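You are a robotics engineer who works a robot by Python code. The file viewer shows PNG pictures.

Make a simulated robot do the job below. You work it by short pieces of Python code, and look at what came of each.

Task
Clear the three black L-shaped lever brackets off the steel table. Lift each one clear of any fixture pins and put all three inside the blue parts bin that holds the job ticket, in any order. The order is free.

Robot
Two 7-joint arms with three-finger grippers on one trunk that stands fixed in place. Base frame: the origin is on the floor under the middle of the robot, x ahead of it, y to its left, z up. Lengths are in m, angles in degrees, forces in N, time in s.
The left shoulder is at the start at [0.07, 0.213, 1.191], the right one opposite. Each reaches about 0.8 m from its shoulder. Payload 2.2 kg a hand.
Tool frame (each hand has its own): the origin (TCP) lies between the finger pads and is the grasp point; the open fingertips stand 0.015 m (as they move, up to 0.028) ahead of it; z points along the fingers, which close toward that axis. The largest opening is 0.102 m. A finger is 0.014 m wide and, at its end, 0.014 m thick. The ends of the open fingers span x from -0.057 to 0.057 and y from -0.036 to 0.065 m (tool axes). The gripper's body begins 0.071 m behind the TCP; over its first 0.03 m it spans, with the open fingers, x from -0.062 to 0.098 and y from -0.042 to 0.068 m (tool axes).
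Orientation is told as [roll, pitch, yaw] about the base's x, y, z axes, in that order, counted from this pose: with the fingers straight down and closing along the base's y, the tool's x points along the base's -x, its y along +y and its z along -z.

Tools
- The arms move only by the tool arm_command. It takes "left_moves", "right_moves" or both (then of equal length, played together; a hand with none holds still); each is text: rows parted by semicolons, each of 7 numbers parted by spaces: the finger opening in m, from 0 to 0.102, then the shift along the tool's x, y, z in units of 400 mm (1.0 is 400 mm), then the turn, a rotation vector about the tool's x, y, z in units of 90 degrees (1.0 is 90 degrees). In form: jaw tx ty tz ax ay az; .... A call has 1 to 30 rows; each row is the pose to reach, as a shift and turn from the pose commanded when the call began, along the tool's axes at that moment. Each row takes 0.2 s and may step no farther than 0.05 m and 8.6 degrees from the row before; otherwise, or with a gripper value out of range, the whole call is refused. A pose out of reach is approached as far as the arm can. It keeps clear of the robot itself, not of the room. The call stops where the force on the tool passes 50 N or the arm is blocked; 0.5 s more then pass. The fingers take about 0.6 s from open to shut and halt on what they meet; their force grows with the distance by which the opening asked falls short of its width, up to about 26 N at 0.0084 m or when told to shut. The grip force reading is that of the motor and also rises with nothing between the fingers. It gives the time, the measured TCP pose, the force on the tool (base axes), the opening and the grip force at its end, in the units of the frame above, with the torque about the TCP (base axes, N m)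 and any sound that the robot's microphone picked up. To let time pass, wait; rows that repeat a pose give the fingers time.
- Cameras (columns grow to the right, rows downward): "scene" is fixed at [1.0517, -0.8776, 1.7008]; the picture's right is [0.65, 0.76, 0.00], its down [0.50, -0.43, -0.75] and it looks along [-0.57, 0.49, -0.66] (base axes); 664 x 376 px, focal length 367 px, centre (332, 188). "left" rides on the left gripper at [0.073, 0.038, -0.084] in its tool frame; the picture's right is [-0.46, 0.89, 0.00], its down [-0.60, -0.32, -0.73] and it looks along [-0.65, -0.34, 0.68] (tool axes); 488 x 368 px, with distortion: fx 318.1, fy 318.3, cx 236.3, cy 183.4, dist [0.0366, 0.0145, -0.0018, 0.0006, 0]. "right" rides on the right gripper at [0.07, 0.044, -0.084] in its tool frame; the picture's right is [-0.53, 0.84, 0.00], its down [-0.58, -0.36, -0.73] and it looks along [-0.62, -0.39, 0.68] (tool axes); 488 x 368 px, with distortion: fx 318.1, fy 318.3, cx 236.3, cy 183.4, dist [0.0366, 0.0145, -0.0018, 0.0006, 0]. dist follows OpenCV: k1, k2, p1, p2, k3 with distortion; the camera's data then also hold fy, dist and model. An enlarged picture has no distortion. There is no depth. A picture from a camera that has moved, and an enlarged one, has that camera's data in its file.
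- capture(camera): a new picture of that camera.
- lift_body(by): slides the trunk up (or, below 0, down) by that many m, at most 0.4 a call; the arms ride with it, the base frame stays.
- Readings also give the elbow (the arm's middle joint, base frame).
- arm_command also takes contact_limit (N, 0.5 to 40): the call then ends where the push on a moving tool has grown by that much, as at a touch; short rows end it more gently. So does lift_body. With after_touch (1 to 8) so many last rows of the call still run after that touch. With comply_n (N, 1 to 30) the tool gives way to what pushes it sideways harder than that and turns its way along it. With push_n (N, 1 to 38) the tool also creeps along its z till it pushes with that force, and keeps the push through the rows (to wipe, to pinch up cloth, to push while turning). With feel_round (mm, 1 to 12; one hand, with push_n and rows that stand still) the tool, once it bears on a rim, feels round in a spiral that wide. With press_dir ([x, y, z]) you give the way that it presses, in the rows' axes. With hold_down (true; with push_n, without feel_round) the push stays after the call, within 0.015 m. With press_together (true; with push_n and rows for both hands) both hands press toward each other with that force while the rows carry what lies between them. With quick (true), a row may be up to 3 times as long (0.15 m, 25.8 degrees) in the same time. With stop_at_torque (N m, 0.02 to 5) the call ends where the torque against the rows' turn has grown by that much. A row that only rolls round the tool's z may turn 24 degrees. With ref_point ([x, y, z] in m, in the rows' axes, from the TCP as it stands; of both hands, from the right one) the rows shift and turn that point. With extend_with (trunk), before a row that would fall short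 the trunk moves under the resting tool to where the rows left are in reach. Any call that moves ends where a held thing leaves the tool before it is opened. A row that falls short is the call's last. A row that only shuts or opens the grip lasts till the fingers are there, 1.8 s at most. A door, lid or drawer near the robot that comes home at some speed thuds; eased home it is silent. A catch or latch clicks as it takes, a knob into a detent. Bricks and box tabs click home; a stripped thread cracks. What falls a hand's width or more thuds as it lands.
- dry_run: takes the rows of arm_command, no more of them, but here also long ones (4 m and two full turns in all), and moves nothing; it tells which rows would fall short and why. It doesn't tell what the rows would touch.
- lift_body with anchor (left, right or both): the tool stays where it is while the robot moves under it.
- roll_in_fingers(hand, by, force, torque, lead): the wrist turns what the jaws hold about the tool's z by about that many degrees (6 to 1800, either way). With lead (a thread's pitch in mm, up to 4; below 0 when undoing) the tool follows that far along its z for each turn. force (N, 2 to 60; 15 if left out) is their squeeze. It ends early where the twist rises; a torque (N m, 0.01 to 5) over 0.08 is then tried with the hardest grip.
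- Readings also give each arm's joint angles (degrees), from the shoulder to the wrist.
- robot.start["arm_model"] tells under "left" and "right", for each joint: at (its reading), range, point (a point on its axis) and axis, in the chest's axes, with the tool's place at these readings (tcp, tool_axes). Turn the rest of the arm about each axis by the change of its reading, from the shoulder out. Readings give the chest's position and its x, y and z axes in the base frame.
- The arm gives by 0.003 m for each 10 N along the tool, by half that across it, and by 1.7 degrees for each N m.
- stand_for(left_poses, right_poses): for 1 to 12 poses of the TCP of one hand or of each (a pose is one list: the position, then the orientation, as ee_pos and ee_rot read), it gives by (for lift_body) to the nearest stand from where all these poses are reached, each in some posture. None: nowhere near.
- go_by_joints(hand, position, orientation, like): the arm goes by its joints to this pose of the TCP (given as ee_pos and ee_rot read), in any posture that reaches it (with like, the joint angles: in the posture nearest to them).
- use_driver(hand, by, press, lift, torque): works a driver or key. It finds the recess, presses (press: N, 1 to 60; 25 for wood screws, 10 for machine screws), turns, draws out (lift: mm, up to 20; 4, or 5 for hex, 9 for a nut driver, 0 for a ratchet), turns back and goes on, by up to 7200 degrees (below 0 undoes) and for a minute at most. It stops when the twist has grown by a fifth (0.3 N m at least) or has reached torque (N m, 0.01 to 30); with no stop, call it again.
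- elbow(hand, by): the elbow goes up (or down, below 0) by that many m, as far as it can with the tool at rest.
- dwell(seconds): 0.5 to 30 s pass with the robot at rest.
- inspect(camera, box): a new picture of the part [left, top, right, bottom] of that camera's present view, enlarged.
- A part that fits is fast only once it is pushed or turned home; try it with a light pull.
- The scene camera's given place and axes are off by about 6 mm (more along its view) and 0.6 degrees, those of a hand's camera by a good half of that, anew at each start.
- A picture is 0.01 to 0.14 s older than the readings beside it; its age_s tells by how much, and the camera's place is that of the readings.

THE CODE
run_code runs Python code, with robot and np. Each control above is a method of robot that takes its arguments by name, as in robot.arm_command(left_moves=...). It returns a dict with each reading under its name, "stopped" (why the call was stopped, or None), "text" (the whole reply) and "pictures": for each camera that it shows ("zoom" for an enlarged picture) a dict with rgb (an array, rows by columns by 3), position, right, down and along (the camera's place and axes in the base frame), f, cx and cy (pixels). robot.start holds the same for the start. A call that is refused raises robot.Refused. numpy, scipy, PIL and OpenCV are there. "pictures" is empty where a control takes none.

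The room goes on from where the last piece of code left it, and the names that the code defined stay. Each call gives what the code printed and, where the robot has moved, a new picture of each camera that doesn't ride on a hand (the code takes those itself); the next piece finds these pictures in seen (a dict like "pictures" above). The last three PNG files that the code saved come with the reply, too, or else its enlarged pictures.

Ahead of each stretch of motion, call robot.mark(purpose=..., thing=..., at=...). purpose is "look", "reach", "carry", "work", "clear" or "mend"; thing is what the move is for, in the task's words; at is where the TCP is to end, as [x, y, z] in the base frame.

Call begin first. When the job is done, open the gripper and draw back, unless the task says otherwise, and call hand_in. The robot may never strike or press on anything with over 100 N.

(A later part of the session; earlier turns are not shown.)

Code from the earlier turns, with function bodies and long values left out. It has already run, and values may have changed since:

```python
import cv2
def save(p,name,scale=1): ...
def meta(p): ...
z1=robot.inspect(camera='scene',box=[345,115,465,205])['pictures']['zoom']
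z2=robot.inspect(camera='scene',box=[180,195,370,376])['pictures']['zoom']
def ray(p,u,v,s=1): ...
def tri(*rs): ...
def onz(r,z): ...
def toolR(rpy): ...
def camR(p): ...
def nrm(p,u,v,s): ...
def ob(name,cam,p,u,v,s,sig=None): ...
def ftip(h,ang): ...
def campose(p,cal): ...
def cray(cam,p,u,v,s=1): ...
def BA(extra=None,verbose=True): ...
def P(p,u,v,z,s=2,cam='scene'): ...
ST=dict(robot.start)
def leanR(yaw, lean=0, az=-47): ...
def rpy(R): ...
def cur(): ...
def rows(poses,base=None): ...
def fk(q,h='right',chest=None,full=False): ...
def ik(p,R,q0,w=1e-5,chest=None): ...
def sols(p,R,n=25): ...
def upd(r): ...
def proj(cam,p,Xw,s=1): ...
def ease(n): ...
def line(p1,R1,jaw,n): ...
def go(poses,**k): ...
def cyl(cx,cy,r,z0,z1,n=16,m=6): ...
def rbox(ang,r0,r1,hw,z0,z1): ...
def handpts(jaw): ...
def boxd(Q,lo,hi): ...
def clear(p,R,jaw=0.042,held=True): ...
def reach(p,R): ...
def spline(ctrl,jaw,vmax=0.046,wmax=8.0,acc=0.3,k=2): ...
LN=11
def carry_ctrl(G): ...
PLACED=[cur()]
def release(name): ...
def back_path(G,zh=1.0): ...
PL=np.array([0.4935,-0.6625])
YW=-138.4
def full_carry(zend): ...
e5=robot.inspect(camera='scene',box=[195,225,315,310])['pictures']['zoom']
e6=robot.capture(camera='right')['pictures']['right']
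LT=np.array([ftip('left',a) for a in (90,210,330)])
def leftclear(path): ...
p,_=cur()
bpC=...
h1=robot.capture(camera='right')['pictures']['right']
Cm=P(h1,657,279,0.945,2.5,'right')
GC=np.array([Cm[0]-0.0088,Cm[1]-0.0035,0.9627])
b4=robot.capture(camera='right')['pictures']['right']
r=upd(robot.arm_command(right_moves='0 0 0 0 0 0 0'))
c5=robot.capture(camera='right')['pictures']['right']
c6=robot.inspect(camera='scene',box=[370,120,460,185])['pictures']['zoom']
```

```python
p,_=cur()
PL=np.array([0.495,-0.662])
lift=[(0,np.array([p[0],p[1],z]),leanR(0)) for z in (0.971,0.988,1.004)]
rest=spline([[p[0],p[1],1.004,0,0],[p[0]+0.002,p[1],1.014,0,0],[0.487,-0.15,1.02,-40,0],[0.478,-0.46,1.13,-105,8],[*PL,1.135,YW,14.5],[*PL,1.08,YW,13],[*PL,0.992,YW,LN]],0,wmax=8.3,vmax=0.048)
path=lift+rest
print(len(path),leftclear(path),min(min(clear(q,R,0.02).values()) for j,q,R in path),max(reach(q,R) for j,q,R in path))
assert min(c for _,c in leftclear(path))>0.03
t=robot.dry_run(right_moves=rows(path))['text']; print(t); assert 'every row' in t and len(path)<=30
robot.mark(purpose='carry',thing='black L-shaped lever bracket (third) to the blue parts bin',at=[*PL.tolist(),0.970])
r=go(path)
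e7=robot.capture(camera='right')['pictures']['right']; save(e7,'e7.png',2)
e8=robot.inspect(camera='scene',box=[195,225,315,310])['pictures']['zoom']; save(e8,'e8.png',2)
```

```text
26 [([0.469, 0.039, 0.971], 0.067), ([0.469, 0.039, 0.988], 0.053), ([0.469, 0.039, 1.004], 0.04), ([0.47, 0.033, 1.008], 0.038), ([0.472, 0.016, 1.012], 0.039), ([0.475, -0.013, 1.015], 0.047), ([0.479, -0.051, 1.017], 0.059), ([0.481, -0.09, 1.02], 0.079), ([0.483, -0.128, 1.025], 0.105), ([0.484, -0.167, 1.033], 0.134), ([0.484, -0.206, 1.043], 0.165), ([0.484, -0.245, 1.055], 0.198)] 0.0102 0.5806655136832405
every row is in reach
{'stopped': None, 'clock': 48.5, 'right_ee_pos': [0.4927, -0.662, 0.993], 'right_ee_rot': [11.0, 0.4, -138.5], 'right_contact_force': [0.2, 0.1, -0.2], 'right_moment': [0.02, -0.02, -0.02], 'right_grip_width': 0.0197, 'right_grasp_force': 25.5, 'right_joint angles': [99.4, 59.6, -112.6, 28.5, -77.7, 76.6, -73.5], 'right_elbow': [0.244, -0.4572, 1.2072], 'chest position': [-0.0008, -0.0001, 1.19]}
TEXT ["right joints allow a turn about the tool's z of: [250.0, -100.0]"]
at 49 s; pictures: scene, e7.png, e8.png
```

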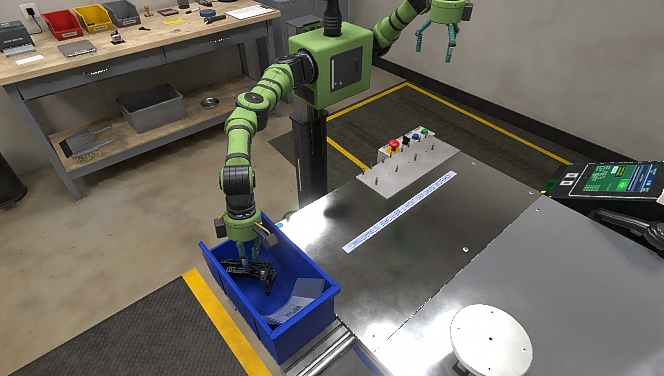

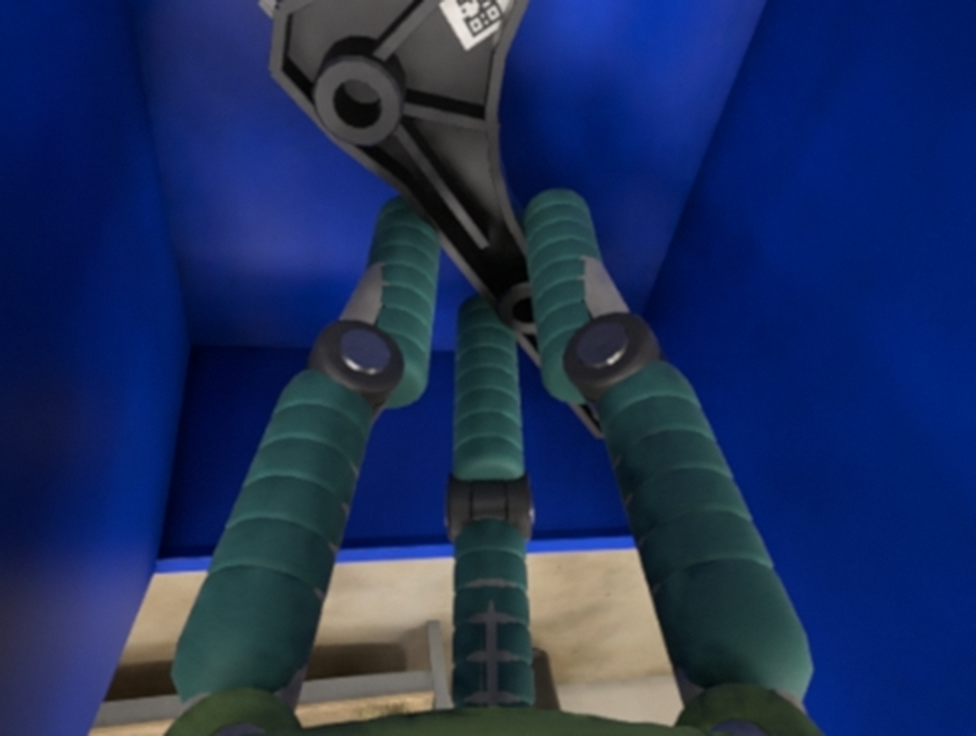

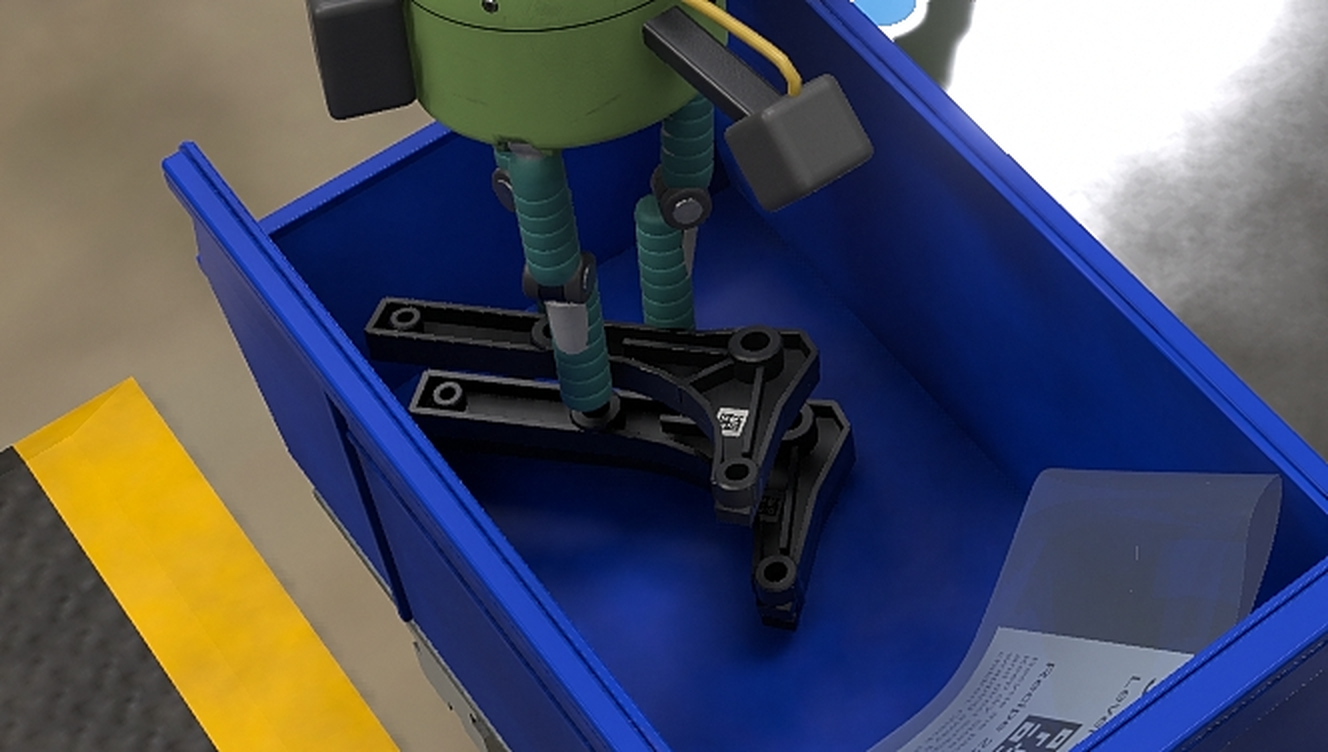

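```python
lo=(P(e5,790,420,0.941)+P(e5,447,392,0.940))/2; hi=(P(e8,756,343,0.9765)+P(e8,404,318,0.9745))/2
print(lo,hi,lo-hi)
p,_=cur(); d=(lo-hi)[:2]; assert np.linalg.norm(d)<0.009
PL=p[:2]+d-0.0015*np.array([np.cos(np.radians(-47)),np.sin(np.radians(-47))]); print(PL,clear(np.array([*PL,0.97]),leanR(YW,LN)))
robot.mark(purpose='carry',thing='black L-shaped lever bracket (third) to the blue parts bin',at=[*PL.tolist(),0.970])
r=go(line([*PL,0.9695],leanR(YW,LN),0,4),contact_limit=3.0)
e9=robot.inspect(camera='scene',box=[195,225,315,310])['pictures']['zoom']; save(e9,'e9.png',2)
```

```text
[ 0.4963 -0.6684  0.9405] [ 0.4929 -0.6726  0.9755] [ 0.0034  0.0043 -0.035 ]
[ 0.4951 -0.6567] {'+y': 0.0101, '-y': 0.03, 'front': 0.0172, 'ticket': 0.0098, 'ticket2': 0.0269}
{'stopped': "stopped in row 4 (right hand): the force on the tool changed by as much as was asked; the commanded pose now lies on the row's line, as far along as the tool got", 'clock': 50.5, 'right_ee_pos': [0.4953, -0.6564, 0.9705], 'right_ee_rot': [11.0, 0.4, -138.4], 'right_contact_force': [-0.1, 0.6, 0.5], 'right_moment': [0.07, -0.05, 0.0], 'right_grip_width': 0.0197, 'right_grasp_force': 25.9, 'right_joint angles': [96.8, 60.6, -112.3, 31.6, -77.3, 73.8, -71.3], 'right_elbow': [0.2432, -0.4613, 1.199], 'chest position': [-0.0006, 0.0001, 1.19]}
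TEXT ["right joints allow a turn about the tool's z of: [240.0, -100.0]", "stopped in row 4 (right hand): the force on the tool changed by as much as was asked; the commanded pose now lies on the row's line, as far along as the tool got"]
at 51 s; pictures: scene, e9.png
```

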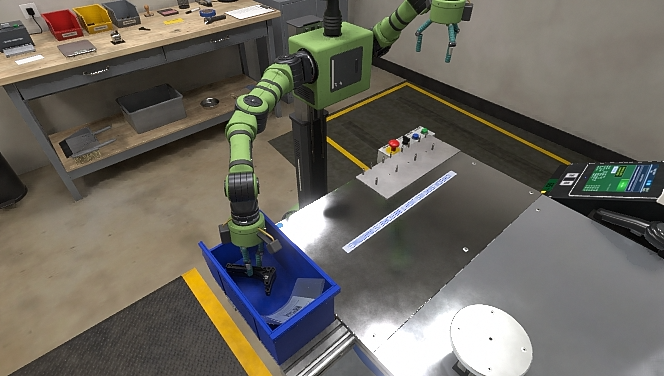

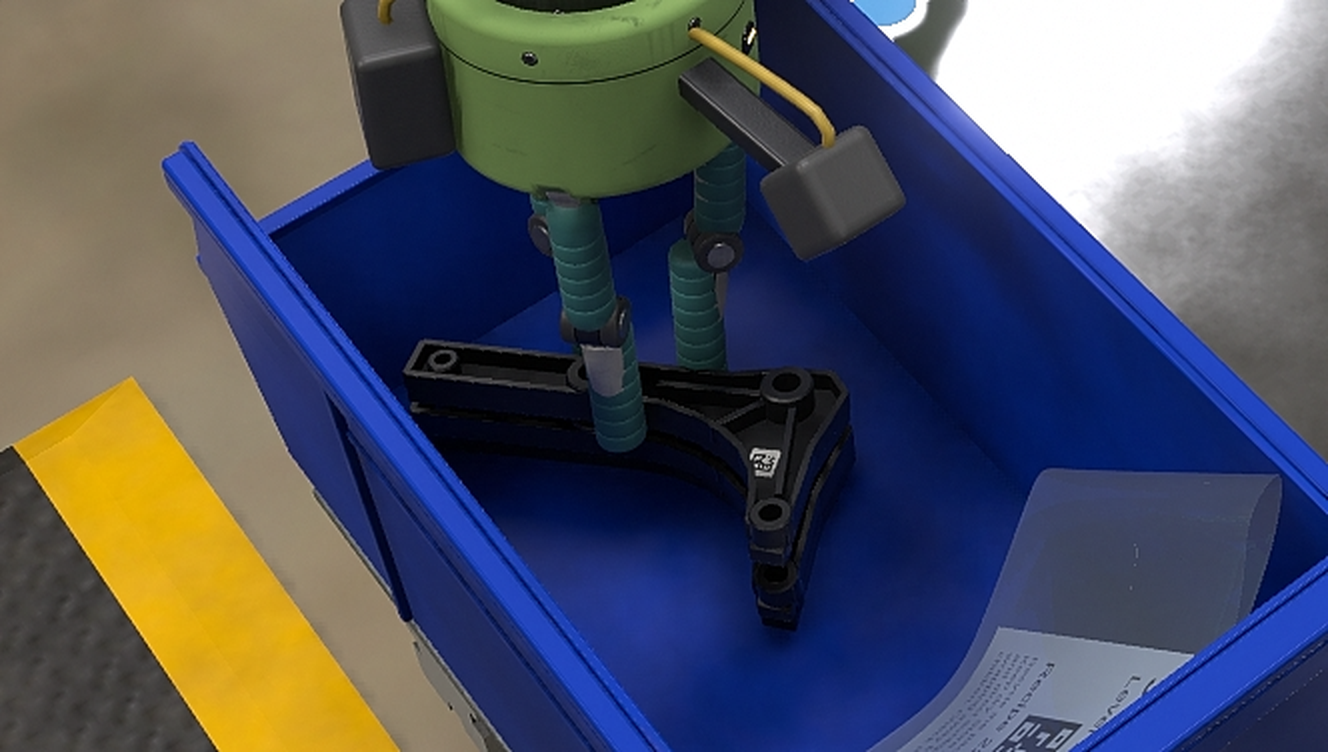

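```python
END=[0.45,-0.60,1.19]
robot.mark(purpose='clear',thing='black L-shaped lever bracket (third)',at=END)
r=upd(robot.arm_command(right_moves='0.044 0 0 0 0 0 0'))
assert r['right_grip_width']>0.038
p,_=cur()
path=spline([[*p,YW,LN],[p[0],p[1]-0.003,1.06,YW,12.5],[p[0]-0.003,p[1]-0.003,1.15,YW,15],[*END,YW,12]],0.044)
path=[(0.1 if q[2]>1.10 else j,q,R) for j,q,R in path]
print(min(min(clear(q,R,j,False).values()) for j,q,R in path))
t=robot.dry_run(right_moves=rows(path))['text']; print(t); assert 'every row' in t
r=go(path)
k1=robot.inspect(camera='scene',box=[195,225,315,310])['pictures']['zoom']; save(k1,'k1.png',2)
k2=robot.inspect(camera='scene',box=[180,195,370,376])['pictures']['zoom']; save(k2,'k2.png',2)
k3=robot.inspect(camera='scene',box=[345,115,465,205])['pictures']['zoom']; save(k3,'k3.png',2)
```

```text
{'stopped': None, 'clock': 51.3, 'right_ee_pos': [0.4955, -0.6562, 0.9706], 'right_ee_rot': [11.1, 0.0, -138.4], 'right_contact_force': [-0.6, -0.3, 0.9], 'right_moment': [-0.02, -0.02, 0.01], 'right_grip_width': 0.0416, 'right_grasp_force': 0.0, 'right_joint angles': [97.0, 60.5, -112.6, 31.9, -77.7, 73.8, -71.0], 'right_elbow': [0.2382, -0.4643, 1.1985], 'chest position': [-0.0006, -0.0, 1.19]}
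TEXT ["right joints allow a turn about the tool's z of: [240.0, -100.0]"]
0.0111
every row is in reach
{'stopped': None, 'clock': 53.6, 'right_ee_pos': [0.4486, -0.6032, 1.1891], 'right_ee_rot': [12.4, 0.3, -138.2], 'right_contact_force': [0.2, -0.6, 0.7], 'right_moment': [0.05, 0.02, 0.01], 'right_grip_width': 0.0978, 'right_grasp_force': 0.1, 'right_joint angles': [133.9, 66.9, -112.4, 55.6, -94.0, 104.0, -58.0], 'right_elbow': [0.1812, -0.4817, 1.2831], 'chest position': [-0.0008, -0.0001, 1.19]}
TEXT ["right joints allow a turn about the tool's z of: [230.0, -110.0]"]
at 54 s; pictures: scene, k1.png, k2.png, k3.png
```

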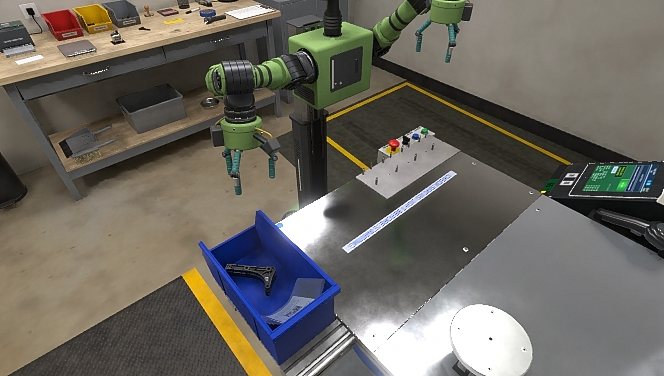

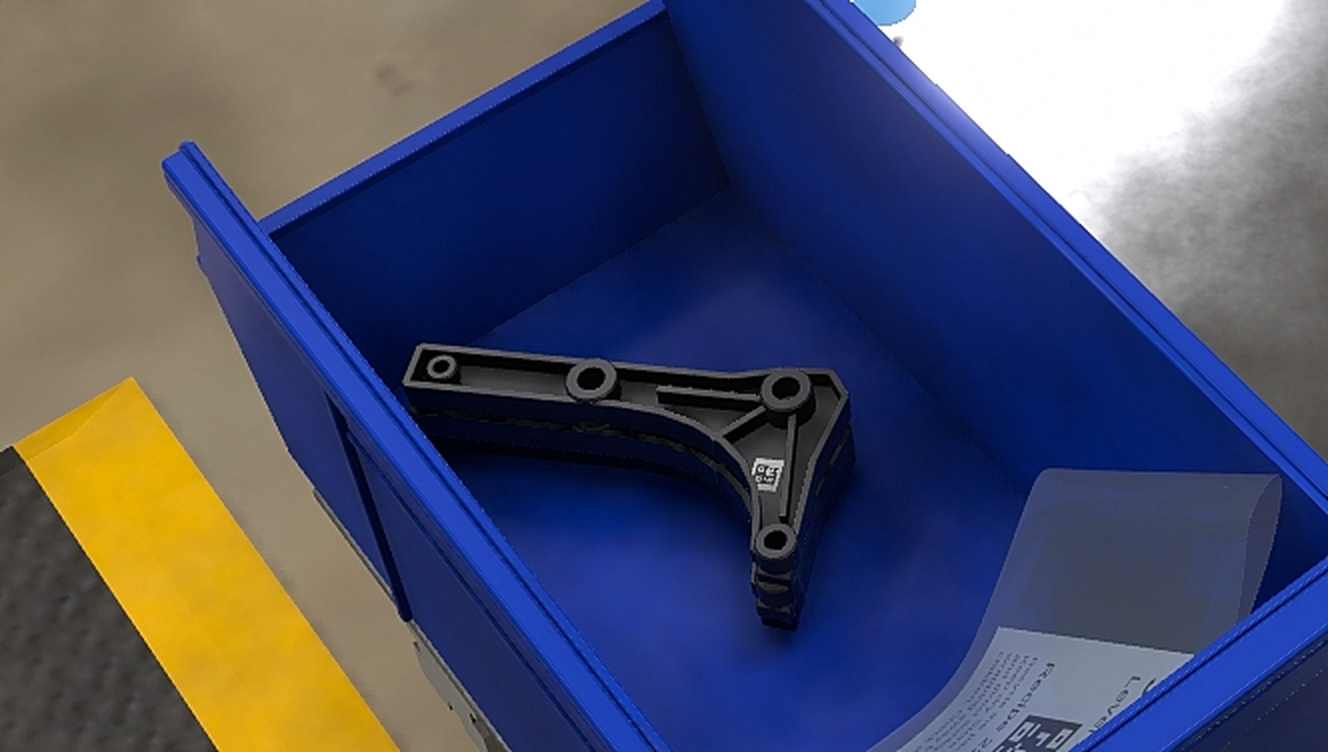

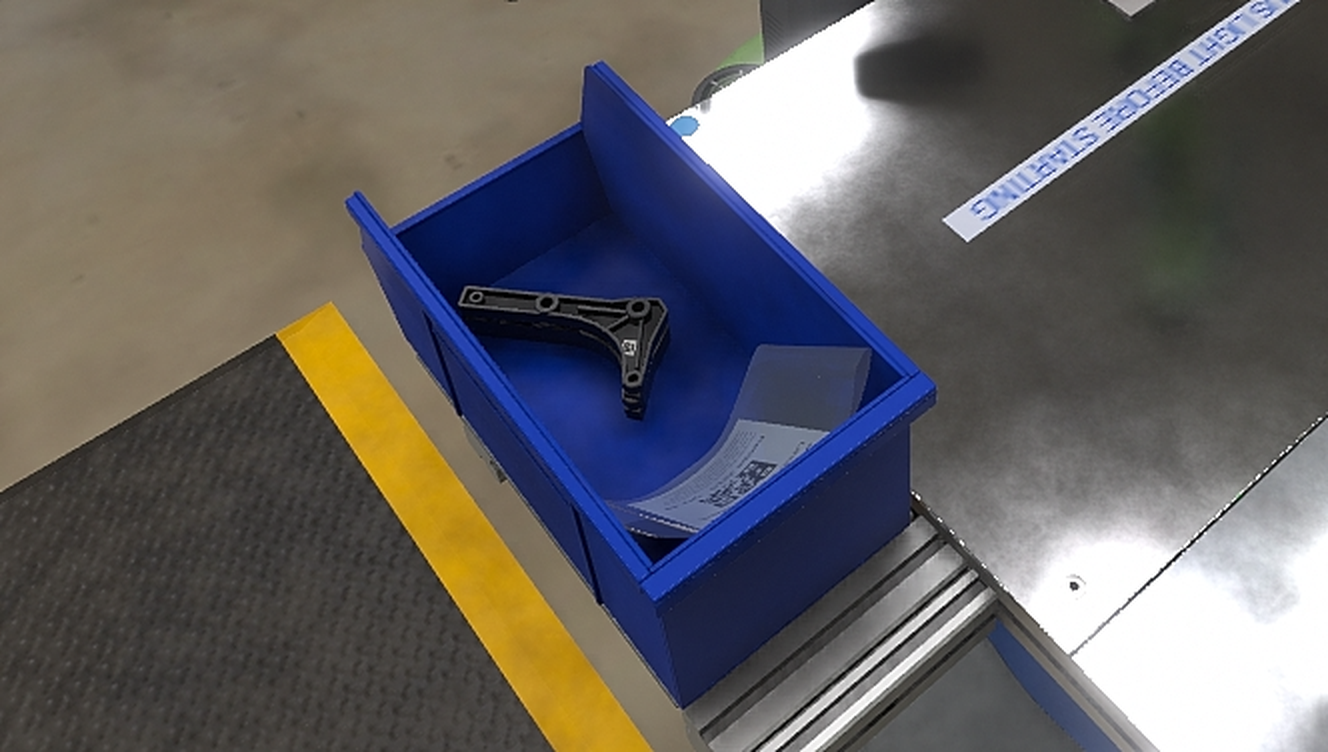

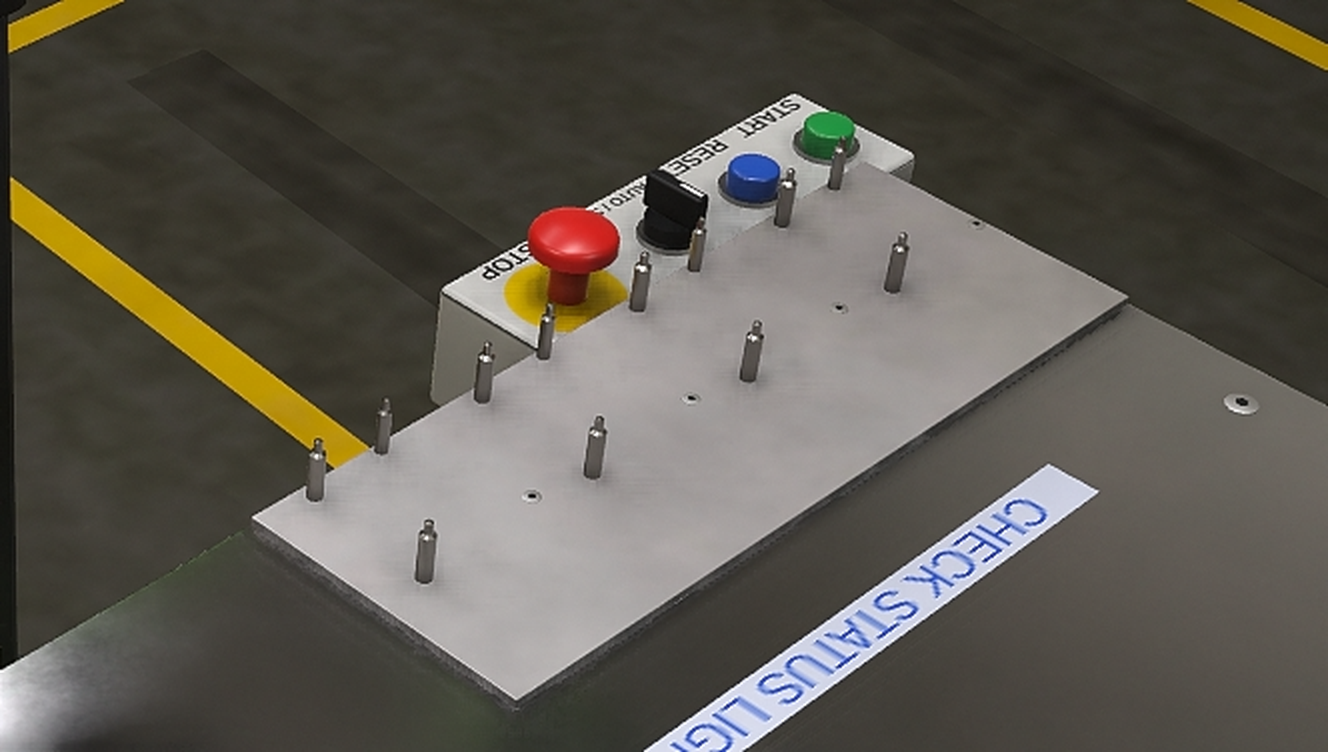

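```python
def shift(A,B,u,v,h=14):
    a=cv2.cvtColor(A['rgb'],cv2.COLOR_RGB2GRAY);b=cv2.cvtColor(B['rgb'],cv2.COLOR_RGB2GRAY)
    q,_,_=cv2.calcOpticalFlowPyrLK(a,b,np.float32([[[u,v]]]),None,winSize=(2*h+1,2*h+1),maxLevel=1)
    return (q[0,0]-[u,v]).round(2)
for n,(u,v) in {'bin near+':(300,35),'bin near-':(177,100),'bin far+':(466,195),'bin far-':(330,298),'ticket':(378,178),'ticket qr':(372,242),'tape':(480,112)}.items(): print(n,shift(z2,k2,u,v),'px (about 1.1 mm each)')
for n,(u,v) in {'stop':(287,120),'selector':(337,100),'reset':(376,88),'start':(414,66)}.items(): print(n,shift(z1,k3,u,v))
```

```text
bin near+ [-0.3  -0.43] px (about 1.1 mm each)
bin near- [-0.3  -0.32] px (about 1.1 mm each)
bin far+ [-0.65 -0.36] px (about 1.1 mm each)
bin far- [-0.43 -0.52] px (about 1.1 mm each)
ticket [-0.36 -0.35] px (about 1.1 mm each)
ticket qr [-0.44 -0.41] px (about 1.1 mm each)
tape [ 0.01 -0.  ] px (about 1.1 mm each)
stop [-0.04  0.03]
selector [-0.01 -0.01]
reset [-0.01  0.  ]
start [0.   0.01]
at 54 s; pictures: none, as the robot has not moved
```

Request:
hand_in()

```text
Handed in.
```

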